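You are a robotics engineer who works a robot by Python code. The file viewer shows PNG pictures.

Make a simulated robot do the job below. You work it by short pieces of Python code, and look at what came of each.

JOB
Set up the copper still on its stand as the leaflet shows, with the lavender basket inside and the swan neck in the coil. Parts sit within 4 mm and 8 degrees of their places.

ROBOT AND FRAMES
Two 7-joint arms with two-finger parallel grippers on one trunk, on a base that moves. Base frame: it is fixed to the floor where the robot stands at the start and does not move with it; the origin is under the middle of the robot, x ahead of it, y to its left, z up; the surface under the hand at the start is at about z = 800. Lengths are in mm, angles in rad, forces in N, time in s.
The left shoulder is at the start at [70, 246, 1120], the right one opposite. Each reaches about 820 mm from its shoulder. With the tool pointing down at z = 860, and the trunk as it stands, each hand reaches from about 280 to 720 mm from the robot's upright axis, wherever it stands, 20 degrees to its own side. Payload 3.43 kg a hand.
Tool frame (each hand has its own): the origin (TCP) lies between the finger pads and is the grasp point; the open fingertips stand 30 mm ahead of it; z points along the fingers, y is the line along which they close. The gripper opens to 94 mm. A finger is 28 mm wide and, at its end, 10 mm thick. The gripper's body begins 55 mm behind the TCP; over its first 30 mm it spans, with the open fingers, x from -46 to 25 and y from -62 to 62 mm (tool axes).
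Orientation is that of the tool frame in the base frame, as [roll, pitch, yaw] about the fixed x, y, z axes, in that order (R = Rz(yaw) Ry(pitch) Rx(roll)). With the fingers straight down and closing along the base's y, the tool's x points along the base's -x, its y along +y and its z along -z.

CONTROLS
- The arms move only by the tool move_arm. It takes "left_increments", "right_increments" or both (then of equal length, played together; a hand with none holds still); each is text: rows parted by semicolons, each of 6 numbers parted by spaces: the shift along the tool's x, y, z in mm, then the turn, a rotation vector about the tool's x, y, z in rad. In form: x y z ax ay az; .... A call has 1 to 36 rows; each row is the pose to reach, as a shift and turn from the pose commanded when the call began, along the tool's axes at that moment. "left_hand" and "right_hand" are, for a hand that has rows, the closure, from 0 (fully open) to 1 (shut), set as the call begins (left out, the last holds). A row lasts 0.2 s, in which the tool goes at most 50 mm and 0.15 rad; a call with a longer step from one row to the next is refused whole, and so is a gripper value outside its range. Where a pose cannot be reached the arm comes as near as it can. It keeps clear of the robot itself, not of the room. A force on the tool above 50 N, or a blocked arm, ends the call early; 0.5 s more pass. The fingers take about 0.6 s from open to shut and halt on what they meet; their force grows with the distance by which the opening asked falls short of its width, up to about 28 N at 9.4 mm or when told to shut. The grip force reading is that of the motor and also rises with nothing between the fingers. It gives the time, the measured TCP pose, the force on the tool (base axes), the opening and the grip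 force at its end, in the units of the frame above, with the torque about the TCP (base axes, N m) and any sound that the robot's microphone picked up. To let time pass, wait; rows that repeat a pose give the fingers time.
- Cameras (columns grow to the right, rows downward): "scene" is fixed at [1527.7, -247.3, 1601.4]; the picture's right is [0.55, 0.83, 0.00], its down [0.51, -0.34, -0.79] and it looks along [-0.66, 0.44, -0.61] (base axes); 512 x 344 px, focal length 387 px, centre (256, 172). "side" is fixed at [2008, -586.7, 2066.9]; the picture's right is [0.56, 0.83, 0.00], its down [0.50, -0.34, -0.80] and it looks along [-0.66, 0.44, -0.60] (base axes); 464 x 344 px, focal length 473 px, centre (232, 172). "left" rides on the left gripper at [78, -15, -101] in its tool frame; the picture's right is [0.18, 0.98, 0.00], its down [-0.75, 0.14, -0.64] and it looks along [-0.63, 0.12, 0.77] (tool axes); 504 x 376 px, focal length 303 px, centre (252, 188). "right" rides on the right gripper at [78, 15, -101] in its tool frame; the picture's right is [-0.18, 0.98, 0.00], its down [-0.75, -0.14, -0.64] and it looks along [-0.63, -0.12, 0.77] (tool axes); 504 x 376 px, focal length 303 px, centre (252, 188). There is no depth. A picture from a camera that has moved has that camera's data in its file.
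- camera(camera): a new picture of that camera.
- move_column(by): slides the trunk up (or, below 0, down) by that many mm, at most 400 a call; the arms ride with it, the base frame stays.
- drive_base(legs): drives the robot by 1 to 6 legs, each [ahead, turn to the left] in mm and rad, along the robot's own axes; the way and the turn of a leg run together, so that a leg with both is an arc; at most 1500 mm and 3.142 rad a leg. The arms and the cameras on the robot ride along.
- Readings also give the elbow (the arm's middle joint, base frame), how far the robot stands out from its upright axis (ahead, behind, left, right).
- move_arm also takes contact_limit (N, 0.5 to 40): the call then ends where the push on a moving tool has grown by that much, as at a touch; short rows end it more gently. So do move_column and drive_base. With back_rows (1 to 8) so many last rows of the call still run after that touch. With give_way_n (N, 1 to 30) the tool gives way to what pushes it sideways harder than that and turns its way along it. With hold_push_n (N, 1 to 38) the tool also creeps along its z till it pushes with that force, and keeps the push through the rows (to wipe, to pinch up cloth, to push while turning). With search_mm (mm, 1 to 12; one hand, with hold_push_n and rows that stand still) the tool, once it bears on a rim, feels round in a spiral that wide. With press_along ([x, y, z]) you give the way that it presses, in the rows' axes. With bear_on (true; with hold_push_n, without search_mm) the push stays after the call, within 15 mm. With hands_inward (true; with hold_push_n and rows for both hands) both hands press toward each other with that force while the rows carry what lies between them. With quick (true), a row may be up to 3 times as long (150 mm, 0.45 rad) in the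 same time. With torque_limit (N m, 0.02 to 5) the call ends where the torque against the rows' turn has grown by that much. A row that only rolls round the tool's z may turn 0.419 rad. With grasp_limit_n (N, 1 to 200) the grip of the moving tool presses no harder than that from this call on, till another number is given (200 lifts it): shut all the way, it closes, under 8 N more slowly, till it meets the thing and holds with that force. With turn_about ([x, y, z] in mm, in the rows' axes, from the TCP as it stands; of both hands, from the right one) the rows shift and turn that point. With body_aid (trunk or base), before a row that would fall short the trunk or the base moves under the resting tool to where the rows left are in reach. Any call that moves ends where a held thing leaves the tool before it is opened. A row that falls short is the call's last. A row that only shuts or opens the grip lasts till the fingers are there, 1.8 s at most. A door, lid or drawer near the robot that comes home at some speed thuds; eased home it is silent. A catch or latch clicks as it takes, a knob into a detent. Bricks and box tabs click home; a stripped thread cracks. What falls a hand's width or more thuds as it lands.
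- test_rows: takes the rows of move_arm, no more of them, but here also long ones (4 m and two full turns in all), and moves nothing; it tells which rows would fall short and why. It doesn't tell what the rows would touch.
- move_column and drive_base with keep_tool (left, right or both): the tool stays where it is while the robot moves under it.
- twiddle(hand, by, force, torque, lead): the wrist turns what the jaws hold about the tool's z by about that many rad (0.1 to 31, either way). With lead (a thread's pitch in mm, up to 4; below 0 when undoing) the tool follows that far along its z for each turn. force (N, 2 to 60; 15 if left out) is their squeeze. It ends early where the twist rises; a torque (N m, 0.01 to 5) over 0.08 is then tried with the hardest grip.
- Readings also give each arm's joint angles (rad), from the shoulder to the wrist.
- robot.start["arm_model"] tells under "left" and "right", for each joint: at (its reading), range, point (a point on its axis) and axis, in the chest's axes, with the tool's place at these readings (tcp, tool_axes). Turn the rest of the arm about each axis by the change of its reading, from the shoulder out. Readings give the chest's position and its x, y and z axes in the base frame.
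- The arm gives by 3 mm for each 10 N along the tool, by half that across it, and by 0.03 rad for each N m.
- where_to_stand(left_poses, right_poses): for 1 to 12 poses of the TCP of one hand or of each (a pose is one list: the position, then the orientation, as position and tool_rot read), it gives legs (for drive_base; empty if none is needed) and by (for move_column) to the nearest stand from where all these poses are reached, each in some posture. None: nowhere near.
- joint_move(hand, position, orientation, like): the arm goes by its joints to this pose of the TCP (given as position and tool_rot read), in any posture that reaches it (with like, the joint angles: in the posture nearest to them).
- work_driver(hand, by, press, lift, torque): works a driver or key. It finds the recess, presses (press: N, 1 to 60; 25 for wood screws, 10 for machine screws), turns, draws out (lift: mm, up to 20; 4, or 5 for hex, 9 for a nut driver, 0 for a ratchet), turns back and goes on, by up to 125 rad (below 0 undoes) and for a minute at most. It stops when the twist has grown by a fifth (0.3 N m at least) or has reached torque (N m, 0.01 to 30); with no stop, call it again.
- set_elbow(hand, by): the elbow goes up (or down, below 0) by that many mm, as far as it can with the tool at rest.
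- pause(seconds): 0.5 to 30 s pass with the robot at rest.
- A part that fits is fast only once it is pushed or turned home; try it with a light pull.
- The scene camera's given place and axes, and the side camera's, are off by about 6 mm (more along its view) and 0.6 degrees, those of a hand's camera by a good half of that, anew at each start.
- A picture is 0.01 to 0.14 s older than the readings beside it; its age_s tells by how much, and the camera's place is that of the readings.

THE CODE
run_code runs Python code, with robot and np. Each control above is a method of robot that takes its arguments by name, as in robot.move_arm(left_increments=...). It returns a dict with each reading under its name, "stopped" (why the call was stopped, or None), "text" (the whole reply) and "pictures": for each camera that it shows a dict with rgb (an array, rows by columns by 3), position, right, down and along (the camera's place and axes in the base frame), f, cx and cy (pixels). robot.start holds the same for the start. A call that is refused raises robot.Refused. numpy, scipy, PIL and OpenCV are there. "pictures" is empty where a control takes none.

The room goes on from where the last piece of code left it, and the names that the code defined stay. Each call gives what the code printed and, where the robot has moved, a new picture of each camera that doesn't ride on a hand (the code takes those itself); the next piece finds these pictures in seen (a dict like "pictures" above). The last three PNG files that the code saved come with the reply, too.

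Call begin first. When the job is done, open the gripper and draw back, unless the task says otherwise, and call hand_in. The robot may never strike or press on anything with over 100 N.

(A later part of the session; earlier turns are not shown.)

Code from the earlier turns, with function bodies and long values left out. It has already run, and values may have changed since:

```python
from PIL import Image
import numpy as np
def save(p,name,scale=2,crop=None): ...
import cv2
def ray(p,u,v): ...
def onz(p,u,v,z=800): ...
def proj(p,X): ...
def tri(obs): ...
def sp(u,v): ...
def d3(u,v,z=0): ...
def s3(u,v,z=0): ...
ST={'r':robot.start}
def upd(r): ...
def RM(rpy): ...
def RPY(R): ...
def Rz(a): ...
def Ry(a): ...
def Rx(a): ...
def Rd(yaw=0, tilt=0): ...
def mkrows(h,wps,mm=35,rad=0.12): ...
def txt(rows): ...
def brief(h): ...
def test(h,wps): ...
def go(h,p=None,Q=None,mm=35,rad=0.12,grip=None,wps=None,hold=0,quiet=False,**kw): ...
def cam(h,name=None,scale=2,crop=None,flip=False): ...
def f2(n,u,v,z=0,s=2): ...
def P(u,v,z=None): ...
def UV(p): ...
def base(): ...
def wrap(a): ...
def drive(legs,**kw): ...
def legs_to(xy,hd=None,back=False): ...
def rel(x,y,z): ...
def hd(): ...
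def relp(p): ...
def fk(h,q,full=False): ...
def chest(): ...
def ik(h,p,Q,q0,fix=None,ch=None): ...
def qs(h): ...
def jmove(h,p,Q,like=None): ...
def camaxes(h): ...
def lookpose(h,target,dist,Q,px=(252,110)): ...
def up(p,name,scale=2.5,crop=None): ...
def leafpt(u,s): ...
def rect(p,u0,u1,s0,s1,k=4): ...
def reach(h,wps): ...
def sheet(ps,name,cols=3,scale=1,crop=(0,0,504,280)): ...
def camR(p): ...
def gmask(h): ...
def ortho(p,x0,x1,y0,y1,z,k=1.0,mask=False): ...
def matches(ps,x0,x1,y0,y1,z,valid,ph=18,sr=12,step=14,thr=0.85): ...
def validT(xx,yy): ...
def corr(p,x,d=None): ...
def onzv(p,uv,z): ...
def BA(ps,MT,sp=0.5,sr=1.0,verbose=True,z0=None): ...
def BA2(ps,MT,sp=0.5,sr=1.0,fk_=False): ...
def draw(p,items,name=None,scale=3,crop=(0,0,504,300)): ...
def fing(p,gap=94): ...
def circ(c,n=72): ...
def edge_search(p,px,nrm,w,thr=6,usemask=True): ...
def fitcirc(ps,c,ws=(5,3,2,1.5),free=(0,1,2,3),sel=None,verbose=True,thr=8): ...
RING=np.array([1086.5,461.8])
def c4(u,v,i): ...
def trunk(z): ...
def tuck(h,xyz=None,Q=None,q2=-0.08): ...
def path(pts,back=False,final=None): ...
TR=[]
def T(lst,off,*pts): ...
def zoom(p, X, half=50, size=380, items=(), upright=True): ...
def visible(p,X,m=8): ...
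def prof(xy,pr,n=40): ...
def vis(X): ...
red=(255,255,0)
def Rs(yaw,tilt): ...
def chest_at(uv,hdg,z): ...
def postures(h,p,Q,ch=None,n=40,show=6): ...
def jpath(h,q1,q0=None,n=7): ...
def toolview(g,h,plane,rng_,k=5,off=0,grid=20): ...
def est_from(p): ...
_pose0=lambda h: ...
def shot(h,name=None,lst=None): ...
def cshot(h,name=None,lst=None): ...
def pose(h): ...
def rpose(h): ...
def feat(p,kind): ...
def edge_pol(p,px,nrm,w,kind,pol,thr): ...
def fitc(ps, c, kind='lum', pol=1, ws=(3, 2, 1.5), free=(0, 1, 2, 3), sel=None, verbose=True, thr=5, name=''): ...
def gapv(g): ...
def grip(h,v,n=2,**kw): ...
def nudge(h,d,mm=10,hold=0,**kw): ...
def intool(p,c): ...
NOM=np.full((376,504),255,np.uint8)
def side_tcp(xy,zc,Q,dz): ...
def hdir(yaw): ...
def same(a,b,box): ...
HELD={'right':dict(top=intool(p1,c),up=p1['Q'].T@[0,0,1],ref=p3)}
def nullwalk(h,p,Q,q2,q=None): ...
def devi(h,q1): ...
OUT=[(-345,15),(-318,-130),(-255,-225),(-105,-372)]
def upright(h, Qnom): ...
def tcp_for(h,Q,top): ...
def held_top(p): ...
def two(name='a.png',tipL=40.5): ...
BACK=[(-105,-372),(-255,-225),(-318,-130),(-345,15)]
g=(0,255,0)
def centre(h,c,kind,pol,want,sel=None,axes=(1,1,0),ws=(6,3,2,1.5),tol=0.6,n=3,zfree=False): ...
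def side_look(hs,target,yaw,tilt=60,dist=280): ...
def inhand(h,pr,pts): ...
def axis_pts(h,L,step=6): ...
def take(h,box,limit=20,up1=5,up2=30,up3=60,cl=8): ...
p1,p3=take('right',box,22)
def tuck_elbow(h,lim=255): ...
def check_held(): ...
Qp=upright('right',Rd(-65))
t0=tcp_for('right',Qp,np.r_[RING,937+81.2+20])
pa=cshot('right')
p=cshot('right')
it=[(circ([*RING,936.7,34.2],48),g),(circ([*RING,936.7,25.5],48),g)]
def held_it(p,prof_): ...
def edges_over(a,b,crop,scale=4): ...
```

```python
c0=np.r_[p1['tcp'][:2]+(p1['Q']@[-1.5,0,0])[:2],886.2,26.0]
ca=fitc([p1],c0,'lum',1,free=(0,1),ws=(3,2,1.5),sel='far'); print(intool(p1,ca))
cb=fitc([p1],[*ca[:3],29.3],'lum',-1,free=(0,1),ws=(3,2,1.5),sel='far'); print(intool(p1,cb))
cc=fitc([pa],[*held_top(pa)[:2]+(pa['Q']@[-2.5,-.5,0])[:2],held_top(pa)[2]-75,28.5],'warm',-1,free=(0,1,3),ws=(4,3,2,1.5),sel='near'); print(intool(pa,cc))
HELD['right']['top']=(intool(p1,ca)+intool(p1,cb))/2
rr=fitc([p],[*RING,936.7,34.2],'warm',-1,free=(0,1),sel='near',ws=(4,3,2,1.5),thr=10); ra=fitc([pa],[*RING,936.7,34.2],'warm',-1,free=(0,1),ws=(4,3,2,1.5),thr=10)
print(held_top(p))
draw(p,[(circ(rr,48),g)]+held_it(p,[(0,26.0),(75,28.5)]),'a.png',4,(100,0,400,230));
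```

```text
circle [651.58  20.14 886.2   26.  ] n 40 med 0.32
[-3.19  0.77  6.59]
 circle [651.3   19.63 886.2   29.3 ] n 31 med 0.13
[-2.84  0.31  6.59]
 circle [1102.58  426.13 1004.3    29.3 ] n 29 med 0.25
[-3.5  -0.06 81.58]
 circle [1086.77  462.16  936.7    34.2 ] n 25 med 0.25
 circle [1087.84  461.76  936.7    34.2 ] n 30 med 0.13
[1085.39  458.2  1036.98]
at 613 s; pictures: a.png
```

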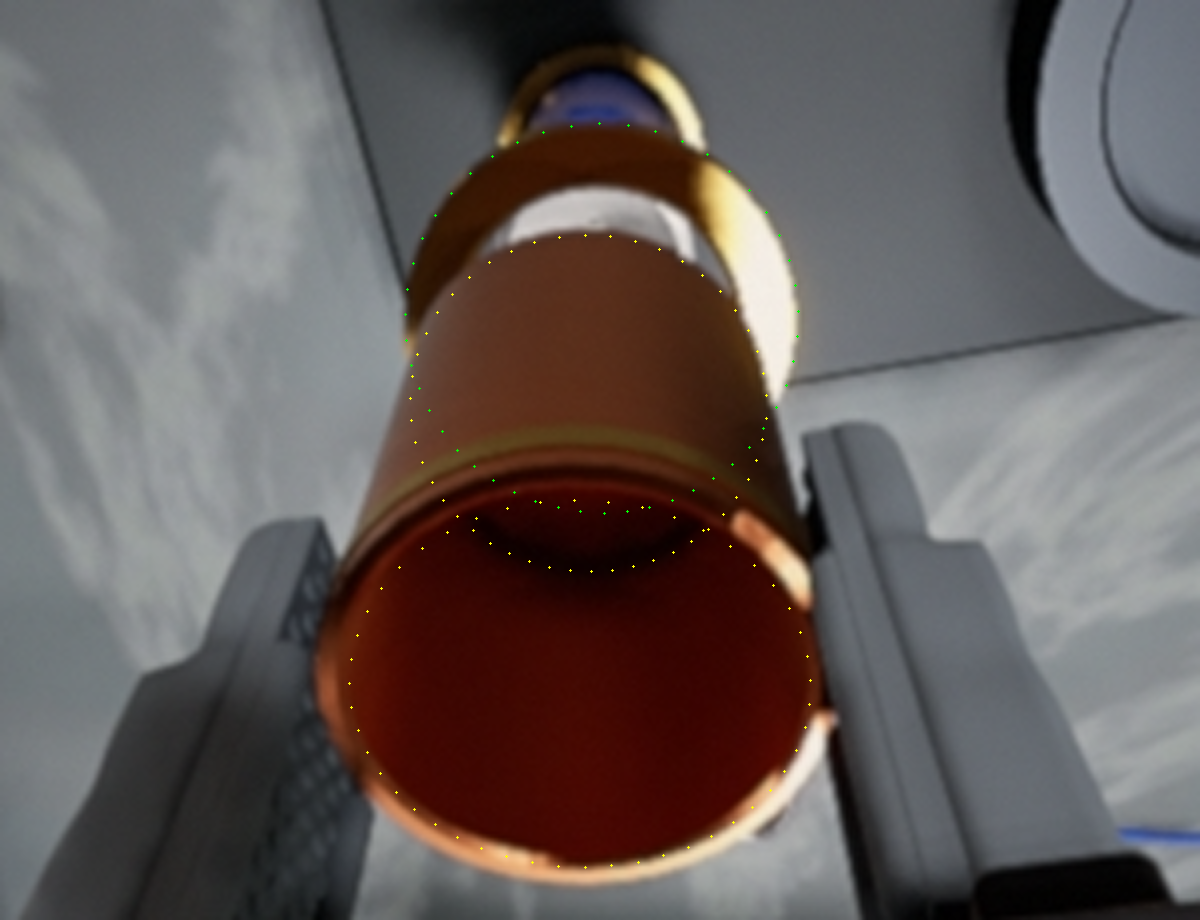

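```python
HELD['right']['top']=np.array([-2.7,0.2,6.6])
def align(h,xy,z=None,n=3,tol=0.7,depth=0):
    for i in range(n):
        p=cshot(h); tp=held_top(p); b=tp-depth*(p['Q']@HELD[h]['up']); d=np.r_[np.array(xy)[:2]-b[:2],0 if z is None else z-tp[2]]; print('off',d)
        if np.linalg.norm(d[:2])<tol and abs(d[2])<1.5: break
        nudge(h,d,mm=5,hold=2,quiet=True)
    return p
p=align('right',[1086.7,461.9],1022,depth=80); p['mask']=NOM
rr=fitc([p],[*RING,936.7,34.2],'warm',-1,free=(0,1),sel='near',ws=(4,3,2,1.5),thr=10); print(held_top(p))
draw(p,[(circ(rr,48),g)]+held_it(p,[(75,28.5)]),'a.png',4,(100,0,400,230))
if np.linalg.norm(rr[:2]-held_top(p)[:2])<1.5:
    r=nudge('right',[*(0.5*(rr[:2]-held_top(p)[:2])),-16],mm=1.0,contact_limit=4); p=cshot('right'); print(held_top(p))
    draw(p,[(circ(rr,48),g)]+held_it(p,[(75,28.5)]),'b.png',4,(100,0,400,230))
```

```text
off [  1.57   3.39 -14.97]
off [-1.96  0.67  0.64]
off [-0.24 -0.33  0.14]
 circle [1087.44  462.47  936.7    34.2 ] n 22 med 0.32
[1086.86  461.98 1021.86]
right t 618.3 p [1086.9, 464.7, 1017.7] rot [3.138, -0.003, 2.013] F [-0.1, -0.2, -2.2] T [0.0, -0.02, 0.0] gap 57.1 gf 22.0 stopped stopped in row 16 (right hand): the force on the tool changed by as much as was asked; the commanded pose now lies on the row's line, as far along as the tool got
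  >> ["right joints allow a turn about the tool's z of: [0.873, -4.363]", 'stops so far: 4', "stopped in row 16 (right hand): the force on the tool changed by as much as was asked; the commanded pose now lies on the row's line, as far along as the tool got"]
[1087.33  461.4  1011.07]
at 618 s; pictures: scene, side, a.png, b.png
```

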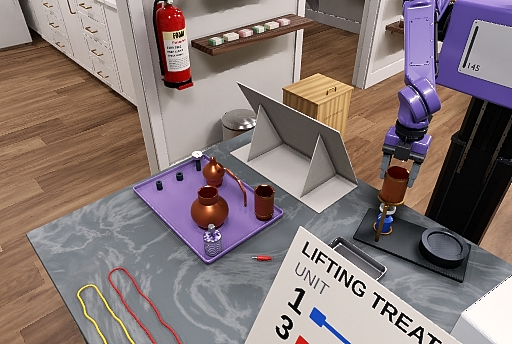

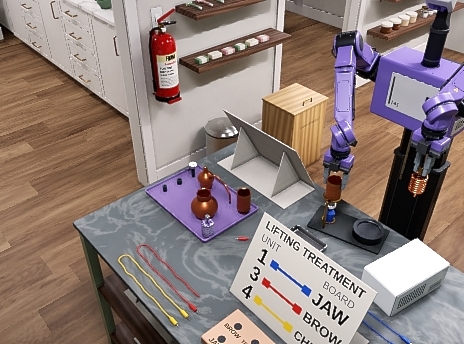

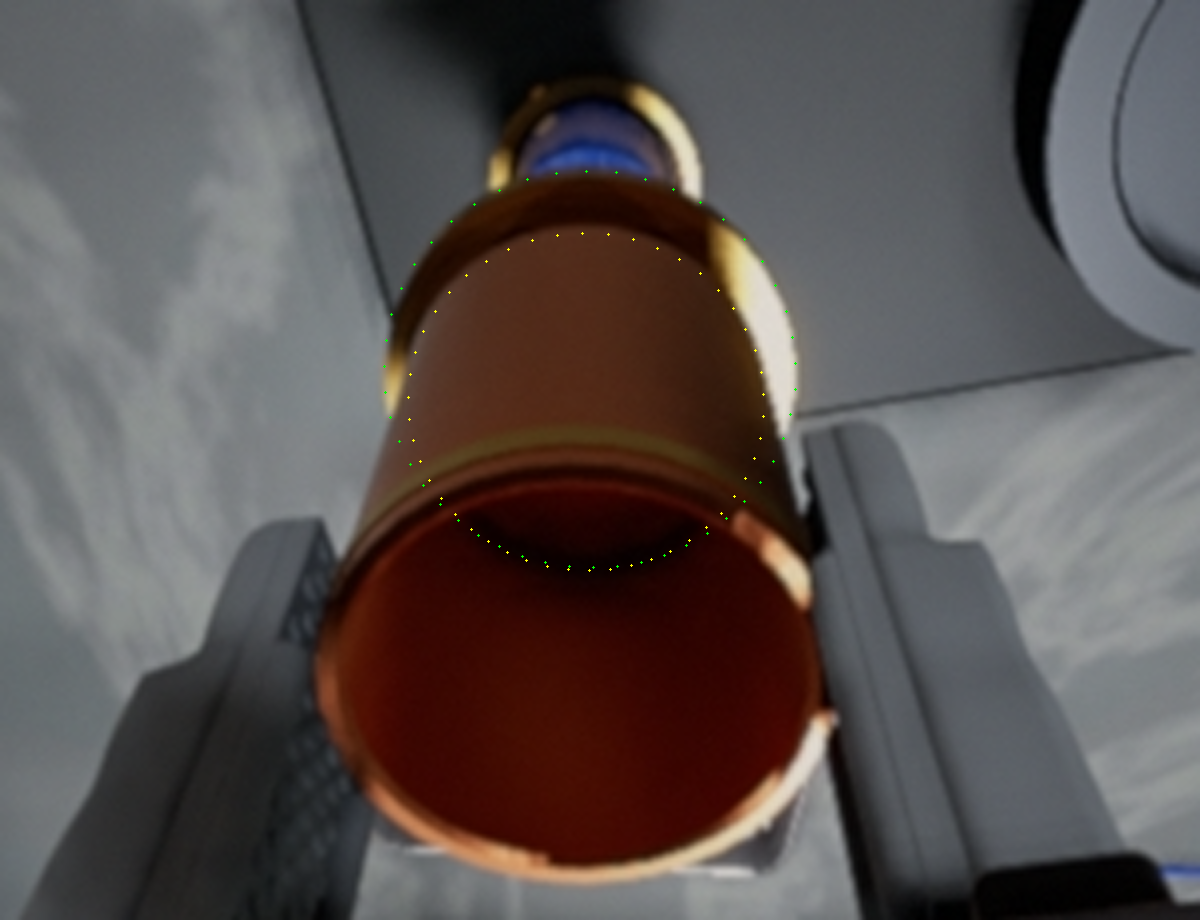

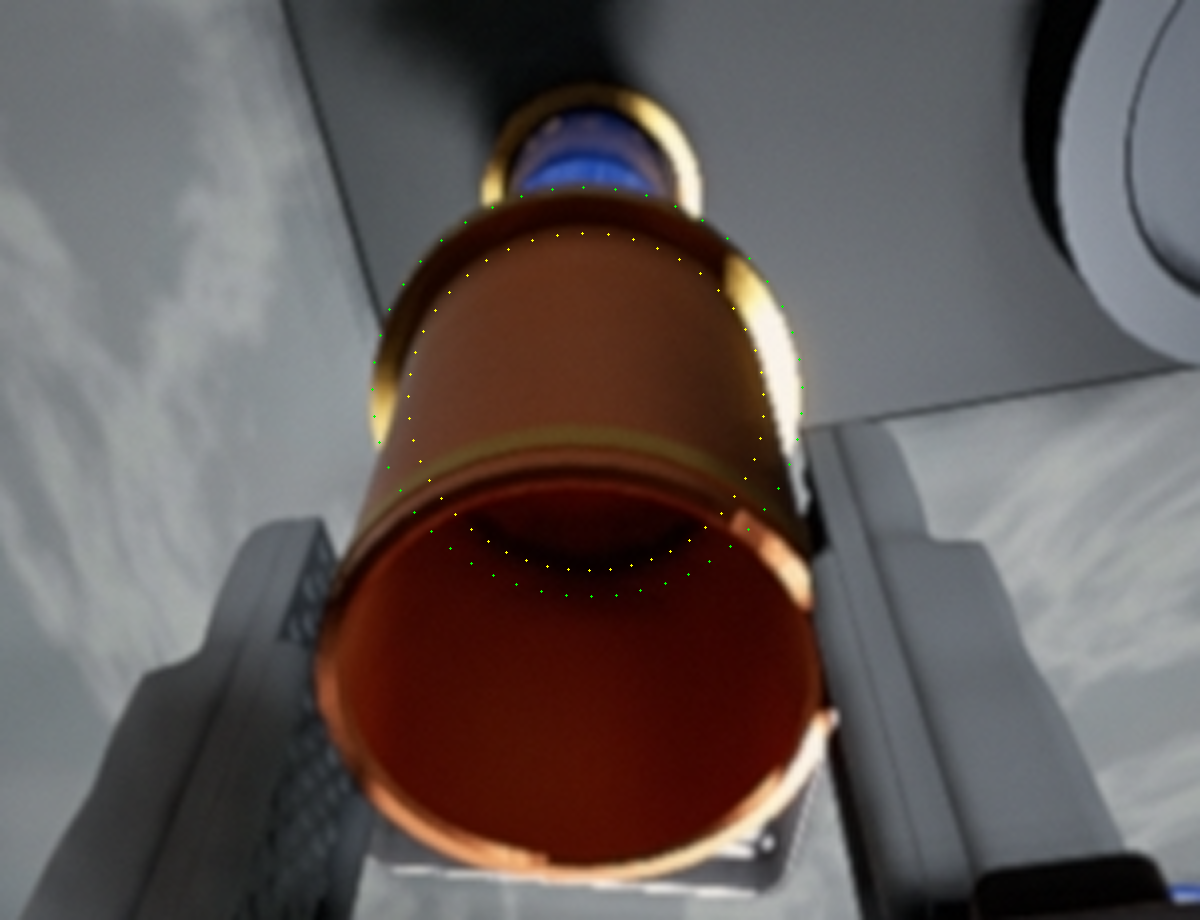

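```python
grip('right',gapv(84),n=5); HELD['right']=None
nudge('right',[0,0,50],mm=10,hold=1,quiet=True)
VS=[]
a,Q=pose('right')
for d,yw,tl in ((hdir(-65)*60+[0,0,40],-65,-12),(hdir(-65)*-30+[0,0,30],-50,10),(hdir(-20)*-50+[0,0,60],-20,10)):
    go('right',a+d,Rd(yw,tl),mm=20,hold=2,quiet=True,grip=0); cshot('right',None,VS)
ci=fitc(VS,[*RING,1012,26.6],name='cup in',ws=(3,2,1.5)); 
sheet([zoom(p,[*RING,985],65,500,[(circ(ci,36),g),(circ([*RING,936.7,34.2],36),g)]) for p in VS],'a.png',3)
```

```text
right t 619.7 p [1086.4, 463.6, 1017.1] rot [3.138, -0.003, 2.013] F [-0.2, 0.7, -0.9] T [0.03, 0.02, -0.01] gap 84.1 gf 0.1 stopped None
  >> ["right joints allow a turn about the tool's z of: [0.873, -4.363]", 'stops so far: 4']
cup in circle [1086.78  463.25 1012.52   25.88] n 194 med 0.34
at 626 s; pictures: scene, side, a.png
```

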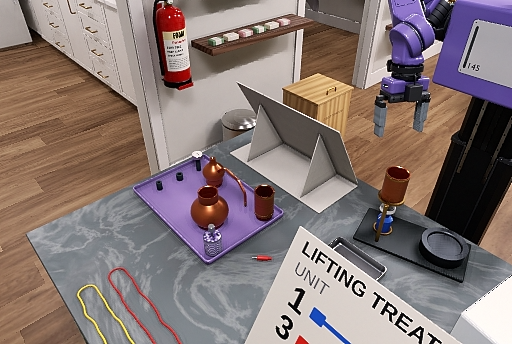

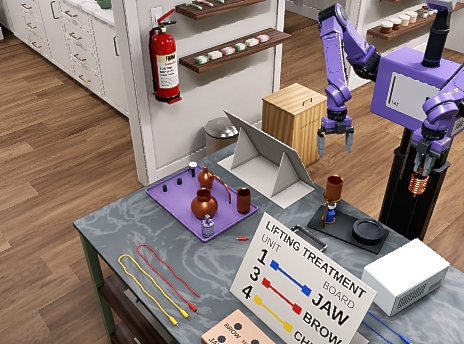

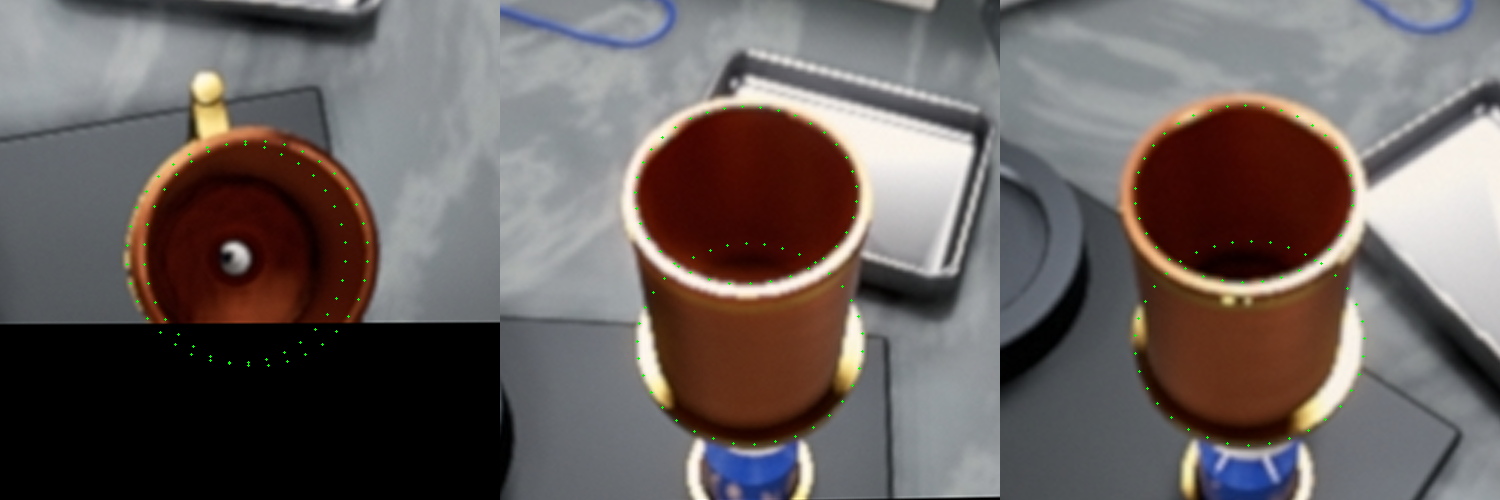

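```python
Qo=Rd(-38,42); po=lookpose('right',np.r_[RING,1000],310,Qo,(252,110)); print(UV(po),po[2])
wp=[(np.r_[po[:2],1130],Rd(-38,20)),(po,Qo)]; ok,t=reach('right',wp); print(t)
if ok: go('right',wps=wp,mm=20); print(ST['r']['right_elbow'],UV(ST['r']['right_elbow']))
Qp=upright('left',Rd(-33.3)); CUPX=np.array([1086.7,462.6])
t0=tcp_for('left',Qp,np.r_[CUPX,1012.5+118.5+12])
wp=[(np.r_[t0[:2],1200],Qp),(t0,Qp)]; ok2,t=reach('left',wp+[(t0-[0,0,115],Qp)]); print(t)
if ok and ok2:
    go('left',wps=wp,mm=20,hold=2); print(qs('left'),ST['r']['left_elbow'])
    p=cshot('left'); pr=cshot('right'); p['mask']=NOM; pr['mask']=NOM; pr['other']=(p['tcp'],p['Q'])
    c=fitc([p],[*CUPX,1012.5,26.2],free=(0,1),ws=(4,3,2,1.5),sel='near'); print(held_top(p))
    sheet([zoom(p,np.r_[CUPX,1030],60,600,[(circ(c,36),g)]+held_it(p,[(96,23.5),(118.5,2.5)])),zoom(pr,np.r_[CUPX,1030],60,600,[(circ(ci,36),g),(inhand('left',pr,axis_pts('left',120)),red)])],'a.png',2)
```

```text
[559.36  31.3 ] 1096.8008936750905
right hand would fall short: row 4 (row 4: joint 1, 4 at its end (1 is at the shoulder); short by 13.0 mm and 0.157 rad; the last pose is in reach with the trunk moved by -150.0 mm; with body_aid the robot looks for a place from which the rows are in reach)
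left hand would fall short: row 4, 5, 6, 7 (row 4: the arm would meet the robot's body; short by 64.0 mm and 0.192 rad; the last pose is in reach with the trunk moved by -250.0 mm; with body_aid the robot looks for a place from which the rows are in reach)
at 626 s; pictures: scene, side
```

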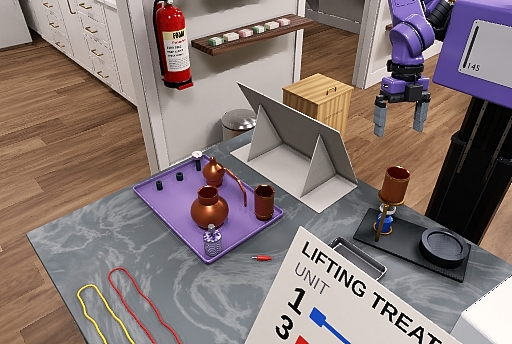

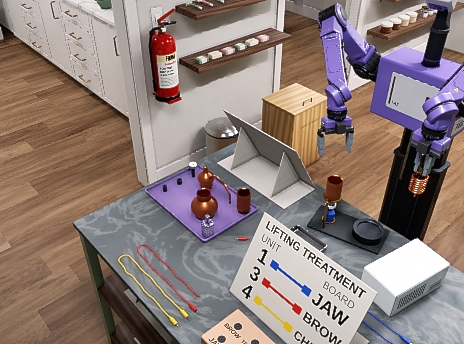

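```python
Qo=Rd(-20,25); po=rel(440,-250,1170)
ok,t=reach('right',[(po,Qo)]); print(t,UV(po))
if ok:
    go('right',po,Qo,mm=20); print(ST['r']['right_elbow'],UV(ST['r']['right_elbow']))
    wp=[(np.r_[t0[:2],1200],Qp),(t0,Qp)]; ok2,t=reach('left',wp+[(t0-[0,0,115],Qp)]); print(t)
if ok and ok2:
    go('left',wps=wp,mm=20,hold=2); print(qs('left'),ST['r']['left_elbow'])
    p=cshot('left'); pr=cshot('right'); p['mask']=NOM; pr['mask']=NOM; pr['other']=(p['tcp'],p['Q'])
    c=fitc([p],[*CUPX,1012.5,26.2],free=(0,1),ws=(4,3,2,1.5),sel='near'); print(held_top(p))
    sheet([zoom(p,np.r_[CUPX,1030],60,600,[(circ(c,36),g)]+held_it(p,[(96,23.5),(118.5,2.5)])),zoom(pr,np.r_[CUPX,1030],60,600,[(circ(ci,36),g),(inhand('left',pr,axis_pts('left',120)),red)])],'a.png',2)
```

```text
every row is in reach [433.03  83.68]
right t 628.8 p [848.9, 495.8, 1168.9] rot [3.141, 0.436, 2.791] F [0.8, -0.2, -0.3] T [0.0, -0.01, -0.03] gap 94.0 gf 0.1 stopped None
  >> ["right joints allow a turn about the tool's z of: [3.142, -2.967]", 'stops so far: 4']
[546.5, 773.6, 1356.4] [ 171.46 -232.  ]
every row is in reach
left t 633.3 p [1086.9, 462.8, 1152.4] rot [-3.139, 0.005, 2.56] F [-0.4, -0.4, -1.2] T [0.01, -0.01, 0.01] gap 18.4 gf 21.8 stopped None
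  >> ["left joints allow a turn about the tool's z of: [6.109, -0.175]", 'stops so far: 4']
[ 2.5  -0.24  0.55  1.35  0.2  -1.33  1.87] [1234.3, 741.1, 1458.9]
 circle [1085.57  461.66 1012.5    26.2 ] n 26 med 0.22
[1086.46  461.69 1142.27]
at 633 s; pictures: scene, side, a.png
```

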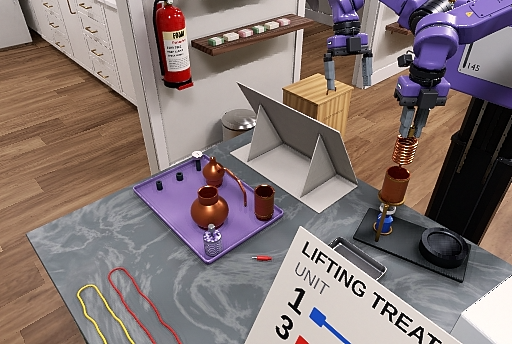

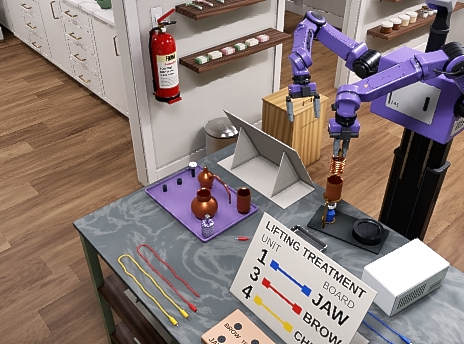

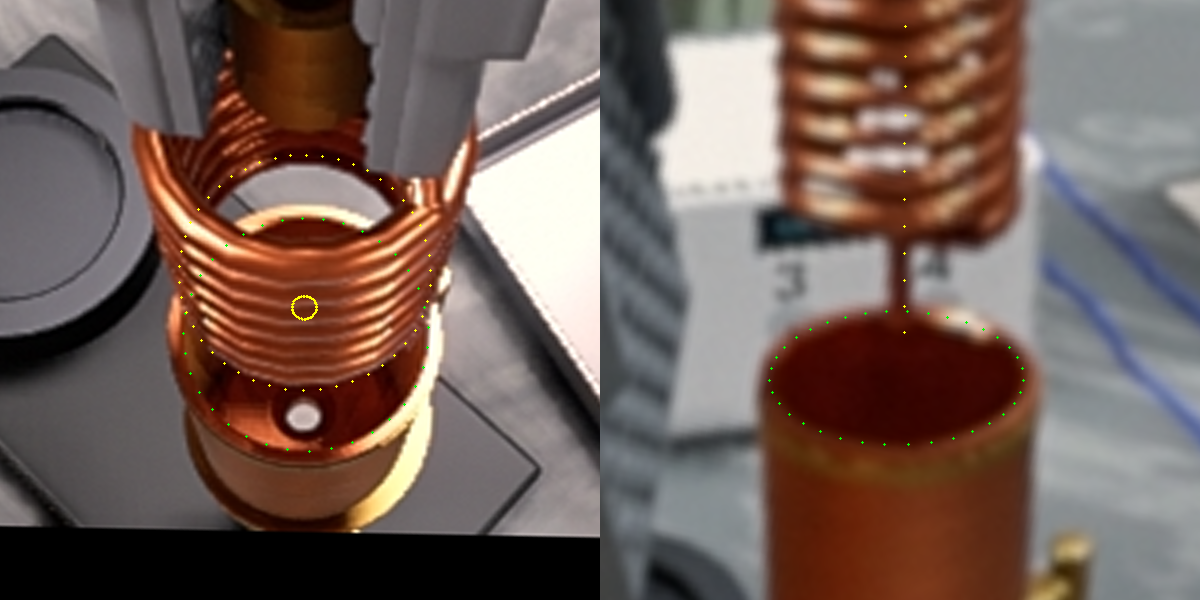

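```python
hc=fitc([p],[*CUPX,932,4.2],'green',-1,free=(0,1),ws=(4,3,2,1.5))
xy=np.array([1086.3,462.2])
r=go('left',tcp_for('left',Qp,np.r_[xy,1100]),Qp,mm=3,contact_limit=3)
p=cshot('left'); print(held_top(p))
if not r['stopped']:
    r=go('left',tcp_for('left',Qp,np.r_[xy,1066]),Qp,mm=3,contact_limit=3); p=cshot('left'); print(held_top(p))
p['mask']=NOM; c=fitc([p],[*CUPX,1012.5,26.2],free=(0,1),ws=(4,3,2,1.5)); pr=cshot('right'); pr['other']=(p['tcp'],p['Q'])
sheet([zoom(p,np.r_[CUPX,1020],50,600,[(circ(c,36),g)]),zoom(pr,np.r_[CUPX,1020],60,600,[(circ(ci,36),g),(inhand('left',pr,axis_pts('left',120)),red)])],'a.png',2)
```

```text
circle [1086.19  461.67  932.      4.2 ] n 72 med 0.26
left t 636.9 p [1086.8, 463.6, 1109.9] rot [-3.139, 0.005, 2.56] F [0.3, 0.9, -0.9] T [-0.02, 0.03, -0.01] gap 18.4 gf 22.3 stopped None
  >> ["left joints allow a turn about the tool's z of: [6.109, -0.175]", 'stops so far: 4']
[1087.13  462.79 1100.14]
left t 639.7 p [1085.4, 461.3, 1077.6] rot [-3.136, 0.0, 2.56] F [-0.1, -0.2, 0.0] T [0.01, 0.0, 0.01] gap 18.4 gf 21.9 stopped None
  >> ["left joints allow a turn about the tool's z of: [6.109, -0.175]", 'stops so far: 4']
[1086.11  461.7  1068.32]
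 circle [1085.18  463.13 1012.5    26.2 ] n 40 med 0.55
at 640 s; pictures: scene, side, a.png
```

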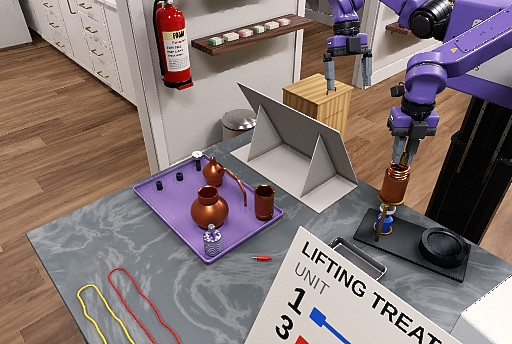

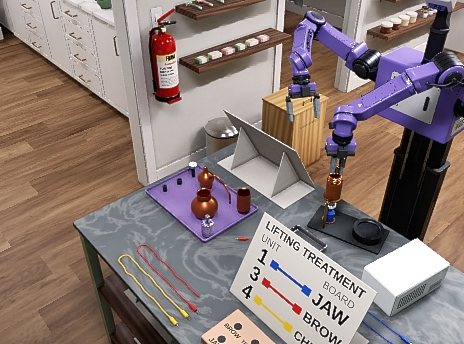

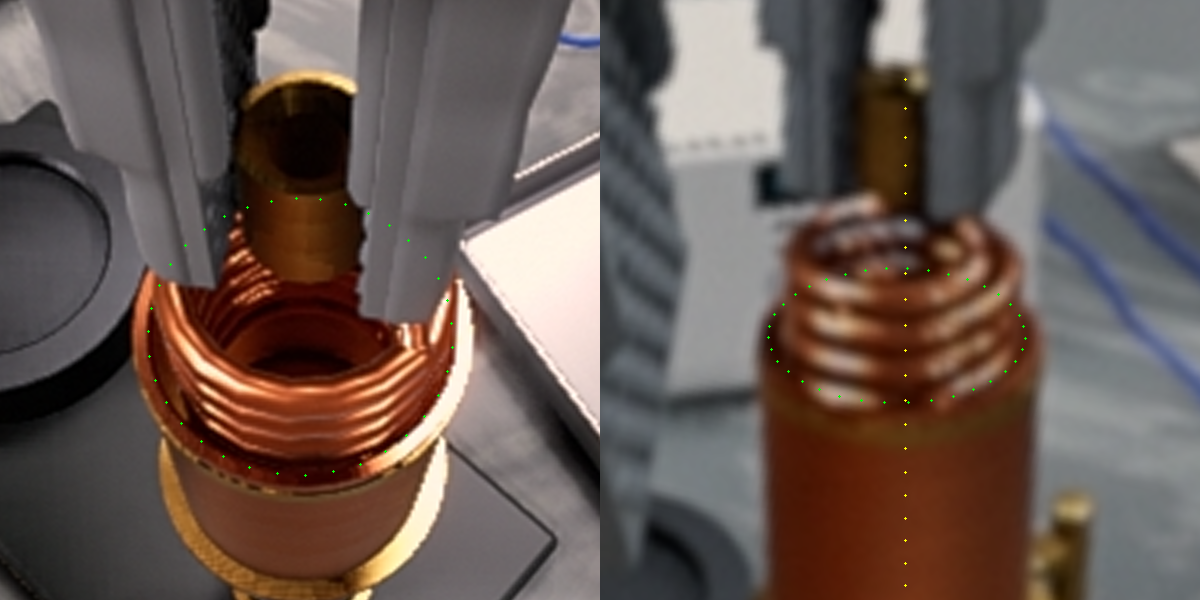

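```python
r=nudge('left',[0,0.3,-38],mm=1.2,contact_limit=3.5)
p=cshot('left'); print(held_top(p)); pr=cshot('right'); pr['other']=(p['tcp'],p['Q'])
sheet([zoom(p,np.r_[CUPX,1020],50,500),zoom(pr,np.r_[CUPX,970],85,500),zoom(robot.camera(camera='scene')['pictures']['scene'],np.r_[CUPX,940],100,500)],'a.png',3)
```

```text
left t 646.4 p [1084.7, 463.1, 1044.4] rot [-3.136, -0.001, 2.561] F [0.2, 0.0, 0.7] T [0.03, -0.03, 0.01] gap 18.4 gf 22.2 stopped stopped in row 31 (left hand): the force on the tool changed by as much as was asked; the commanded pose now lies on the row's line, as far along as the tool got
  >> ["left joints allow a turn about the tool's z of: [5.76, -0.349]", 'stops so far: 4', "stopped in row 31 (left hand): the force on the tool changed by as much as was asked; the commanded pose now lies on the row's line, as far along as the tool got"]
[1085.34  462.28 1034.25]
at 646 s; pictures: scene, side, a.png
```

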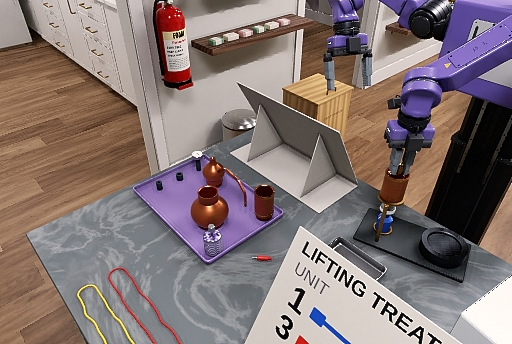

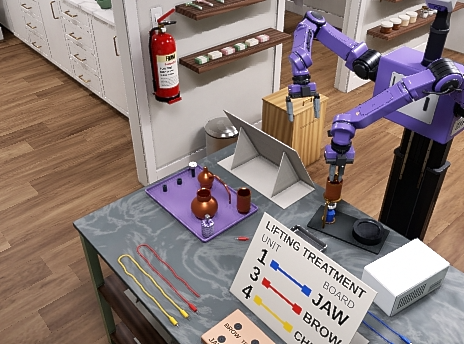

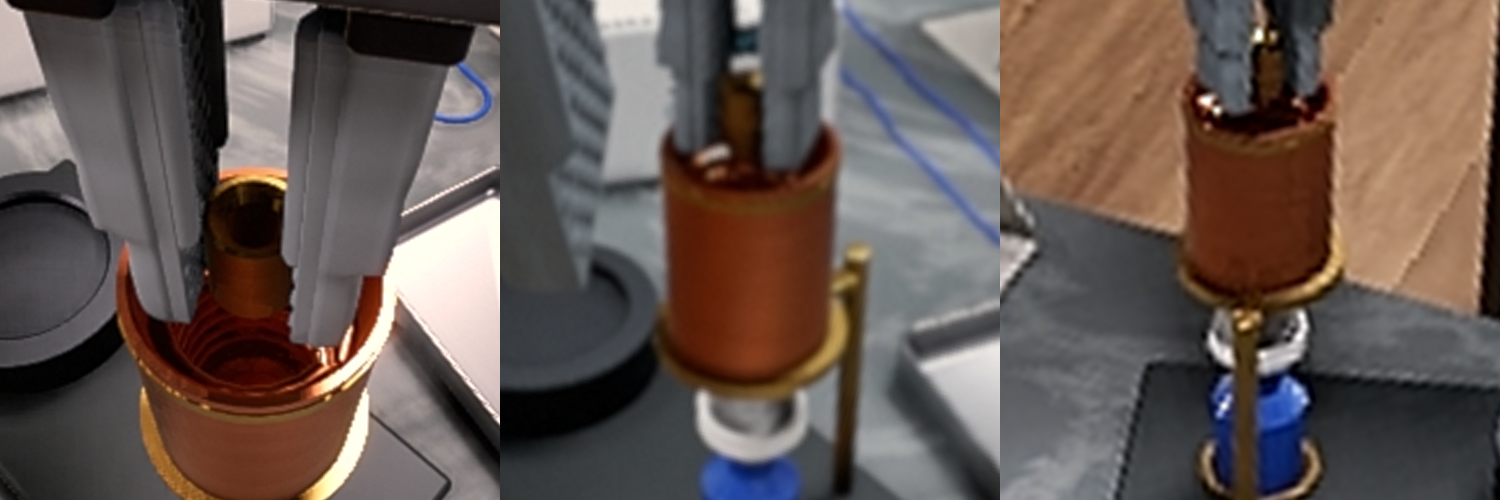

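```python
grip('left',gapv(25),n=4); HELD['left']=None
r=nudge('left',[0,0,35],mm=4,contact_limit=3)
VS=[]; a,Q=pose('left')
for d,yw,tl in (([0,0,25],-33,0),(hdir(-65)*40+[0,0,60],-65,-12),(hdir(-100)*-40+[0,0,40],-100,10),(hdir(-140)*-50+[0,0,40],-140,15)):
    ok,t=reach('left',[(a+d,Rd(yw,tl))])
    if ok: go('left',a+d,Rd(yw,tl),mm=20,hold=2,quiet=True,grip=0); cshot('left',None,VS)
    else: print(t)
SOCK=fitc(VS,[1086,462.3,1034.3,9.7],'warm',-1,sel='far',ws=(4,3,2,1.5)); s2=fitc(VS,[*SOCK[:3],7.8],'lum',1,ws=(2,1.5)); ci=fitc(VS,[*CUPX,1012.5,26.2],ws=(3,2,1.5))
sheet([zoom(p,[*RING,1015],50,380,[(circ(SOCK,20),g),(circ(ci,36),g)]) for p in VS],'a.png',4)
```

```text
left t 647.5 p [1086.0, 463.6, 1044.8] rot [-3.136, -0.001, 2.561] F [-0.4, -0.1, -0.3] T [0.01, 0.03, 0.02] gap 25.4 gf 0.1 stopped None
  >> ["left joints allow a turn about the tool's z of: [5.76, -0.349]", 'stops so far: 4']
left t 649.8 p [1086.3, 461.3, 1078.3] rot [-3.136, 0.0, 2.562] F [0.1, 0.4, 0.4] T [0.01, 0.03, -0.03] gap 25.4 gf 0.0 stopped None
  >> ["left joints allow a turn about the tool's z of: [6.109, -0.349]", 'stops so far: 4']
 circle [1083.86  461.81 1032.27   10.24] n 130 med 0.43
 circle [1084.42  462.12 1034.63    7.9 ] n 266 med 0.3
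 circle [1085.74  461.68 1011.79   26.71] n 259 med 0.34
at 656 s; pictures: scene, side, a.png
```

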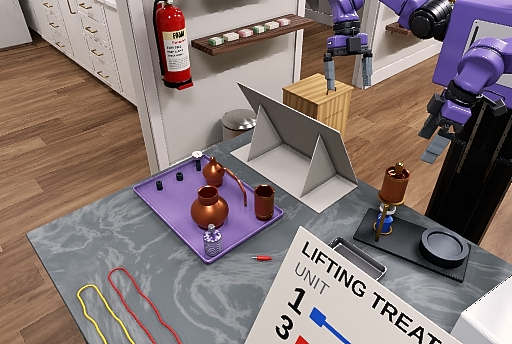

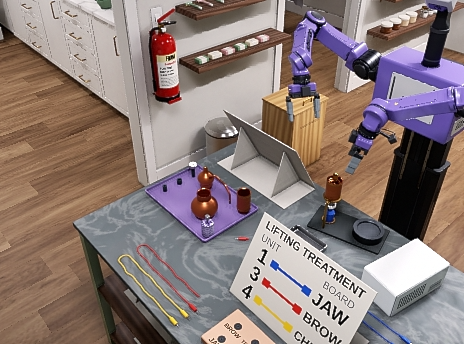

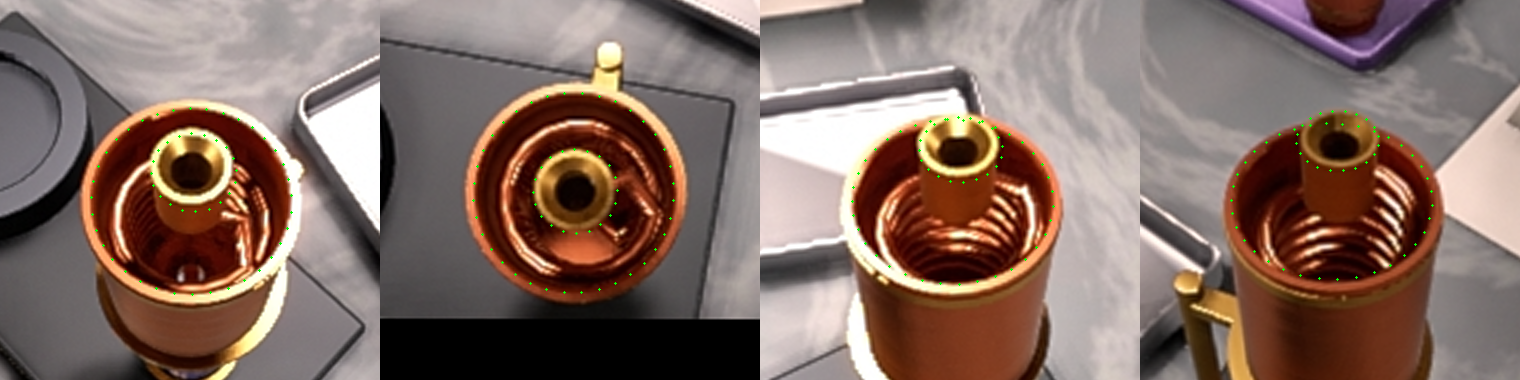

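```python
SOCK=np.array([1084.5,462.1,1034.5])
def home(zl=1200,zr=1200):
    for h,y,z in (('left',170,zl),('right',-170,zr)):
        a,Q=pose(h); tg=rel(500 if z<=1200 else 520,y,z+(ST['r']['chest position'][2]-1250))
        wp=[(np.r_[a[:2],max(a[2],tg[2])],Q),(tg,Rd(hd()))]
        ok,t=reach(h,wp)
        if not ok: print(h,t); return False
        go(h,wps=wp,mm=25,quiet=True)
    trunk(1250); tuck_elbow('left'); tuck_elbow('right',330); return ST['r']['stands out'][2]<320
if home(): path(BACK+[(-335,450)],back=True,final=-25)
```

```text
chest [1036.4, 971.9, 1250.9]
left [ 2.69  0.26  0.45  1.68 -0.05 -1.39  0.9 ] [ 2.8  -0.08  0.16  1.68  0.39 -1.31  0.54] (np.float64(7.437684420395496), np.float64(1.8773584481601233))
left t 664.3 p [1273.0, 498.8, 1201.2] rot [-3.141, -0.001, 1.717] F [-0.3, 0.6, -0.2] T [-0.03, 0.0, -0.03] gap 93.7 gf 0.0 stopped None
  >> ['stops so far: 4']
[2.798, -0.07, 0.166, 1.677, 0.377, -1.314, 0.548] [ 189.52  222.7  1513.7 ] [562.0, 272.0, 309.0, 432.0]
left elbow [ 189.52  222.7  1513.7 ] [562.0, 272.0, 309.0, 432.0]
right elbow [ 209.74 -295.76 1500.1 ] [563.0, 272.0, 309.0, 365.0]
base [1036.6  972. ] uv [ 684.4  -360.26] hd 7.6 out [564.0, 272.0, 309.0, 367.0] stopped None ['stops so far: 4']
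base [241.7 872.2] uv [-116.66 -372.06] hd 7.0 out [565.0, 272.0, 309.0, 366.0] stopped None ['stops so far: 4']
base [244.1 869.7] uv [-114.63 -369.25] hd 54.8 out [563.0, 272.0, 309.0, 367.0] stopped None ['stops so far: 4']
base [120.5 709.9] uv [-259.26 -228.2 ] hd 53.7 out [565.0, 272.0, 309.0, 366.0] stopped None ['stops so far: 4']
base [ 74.  599.8] uv [-320.63 -125.65] hd 67.2 out [564.0, 272.0, 309.0, 366.0] stopped None ['stops so far: 4']
base [ 71.2 460.3] uv [-342.82   12.11] hd 88.1 out [564.0, 272.0, 309.0, 366.0] stopped None ['stops so far: 4']
base [142.4  29.6] uv [-332.26  448.52] hd -27.4 out [564.0, 272.0, 309.0, 366.0] stopped None ['stops so far: 4']
at 695 s; pictures: scene, side
```

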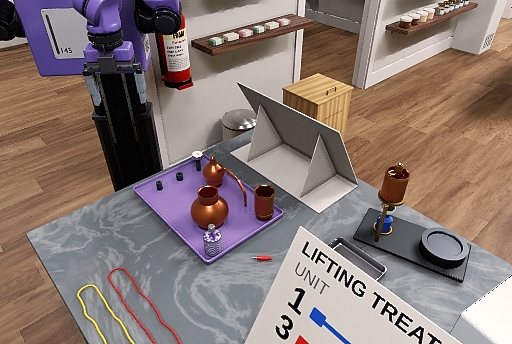

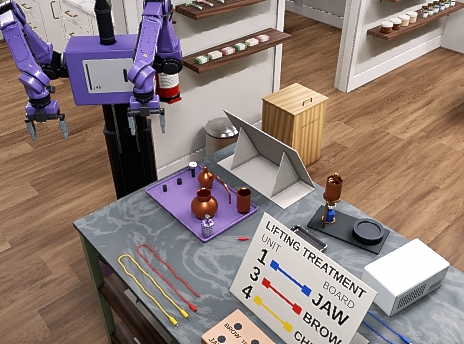

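```python
trunk(1200)
go('right',rel(480,-280,1170),Rd(hd()),quiet=True)
T3=[]
for u,v,z,yaw,tilt in [(440,370,1010,0,-10),(330,400,1000,30,10),(380,480,1000,70,15),(300,600,990,30,20),(200,560,960,20,35),(150,470,970,20,30),(200,380,1010,8,-10),(320,350,1000,-45,15)]:
    pp,Q=P(u,v,z),Rd(yaw,tilt); wp=[(np.r_[pp[:2],max(z,1005)],Q),(pp,Q)]; ok,t=reach('left',wp)
    if ok:
        go('left',wps=wp,quiet=True,hold=2,mm=30); cshot('left',None,T3)
        if z<1000: nudge('left',[0,0,1005-z],mm=25,quiet=True)
    print(u,v,z,ok or t[:150],UV(ST['r']['left_elbow']),ST['r']['left_elbow'][2])
    if ST['r']['left_elbow'][2]<1270: upd(robot.set_elbow(hand='left',by=100))
sheet(T3,'a.png')
```

```text
chest [140.9, 30.2, 1200.6]
440 370 1010 True [148.7  326.57] 1263.9
330 400 1000 True [ 46.15 380.83] 1411.0
380 480 1000 True [ 62.42 461.18] 1327.6
300 600 990 True [ 12.85 471.88] 1373.9
200 560 960 True [-10.4  413.17] 1431.7
150 470 970 True [-41.64 364.55] 1463.5
200 380 1010 True [ 55.76 154.36] 1376.8
320 350 1000 True [ 60.72 117.6 ] 1331.4
at 720 s; pictures: scene, side, a.png
```

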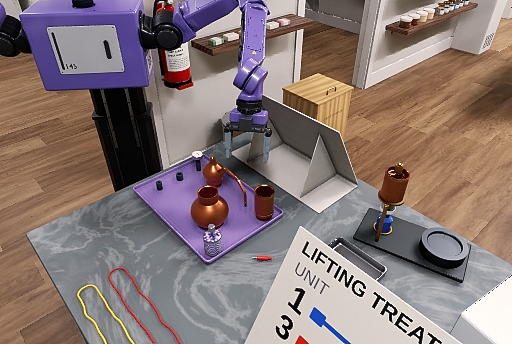

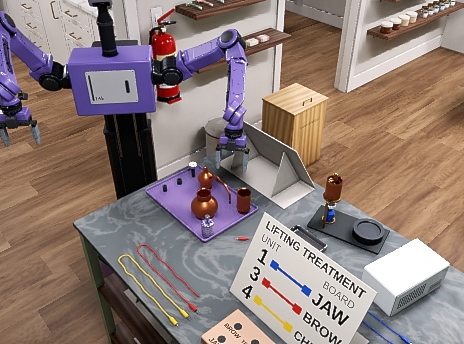

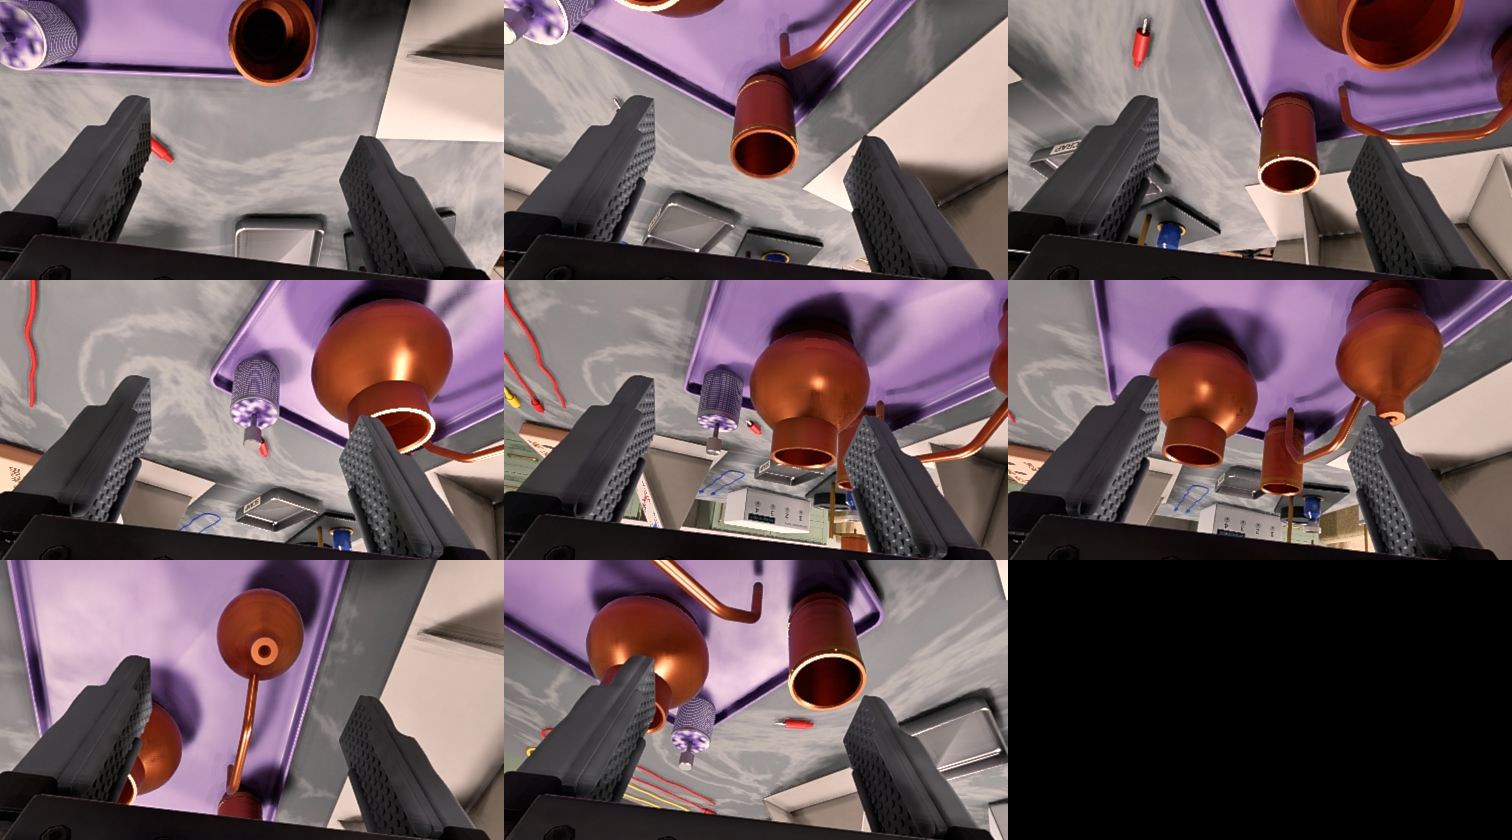

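```python
go('left',P(380,380,1010),Rd(0),quiet=True,hold=1)
cv_=[T3[i] for i in (0,1,2,7)]+[TR[10],TR[13],TR[14]]
COL=fitc(cv_,[851.3,225,898.5,24.5],name='col in',ws=(3,2,1.5)); colo=fitc(cv_,[*COL[:3],28],'warm',-1,sel='far',name='col out',ws=(2,1.5))
bv=[T3[i] for i in (4,5)]+[TR[8],TR[9],TR[16],TR[5]]
BOI=fitc(bv,[783.6,85.1,912.8,24.5],name='boiler in',ws=(3,2,1.5)); bo=fitc(bv,[*BOI[:3],28],'lum',-1,name='boiler out',ws=(2,1.5))
cit=[(circ(COL,30),g),(circ([*COL[:2],819,27.5],30),g),(circ([*COL[:2],805,23],30),g)]
bit=[(circ(BOI,30),g),(circ([*BOI[:2],890,27.5],30),g),(circ([*BOI[:2],850,55],40),g),(circ([*BOI[:2],805,39.5],30),g)]
sheet([zoom(T3[i],[*COL[:2],850],60,500,cit) for i in (0,2,7)]+[zoom(p,[*BOI[:2],860],75,500,bit) for p in (T3[4],T3[5],TR[3])],'a.png',3)
```

```text
col in circle [852.06 225.05 899.25  25.7 ] n 404 med 0.29
col out circle [851.79 224.68 899.4   28.15] n 231 med 0.23
boiler in circle [784.11  86.13 912.52  24.52] n 355 med 0.46
boiler out circle [784.25  85.03 913.07  28.42] n 300 med 0.4
at 722 s; pictures: scene, side, a.png
```

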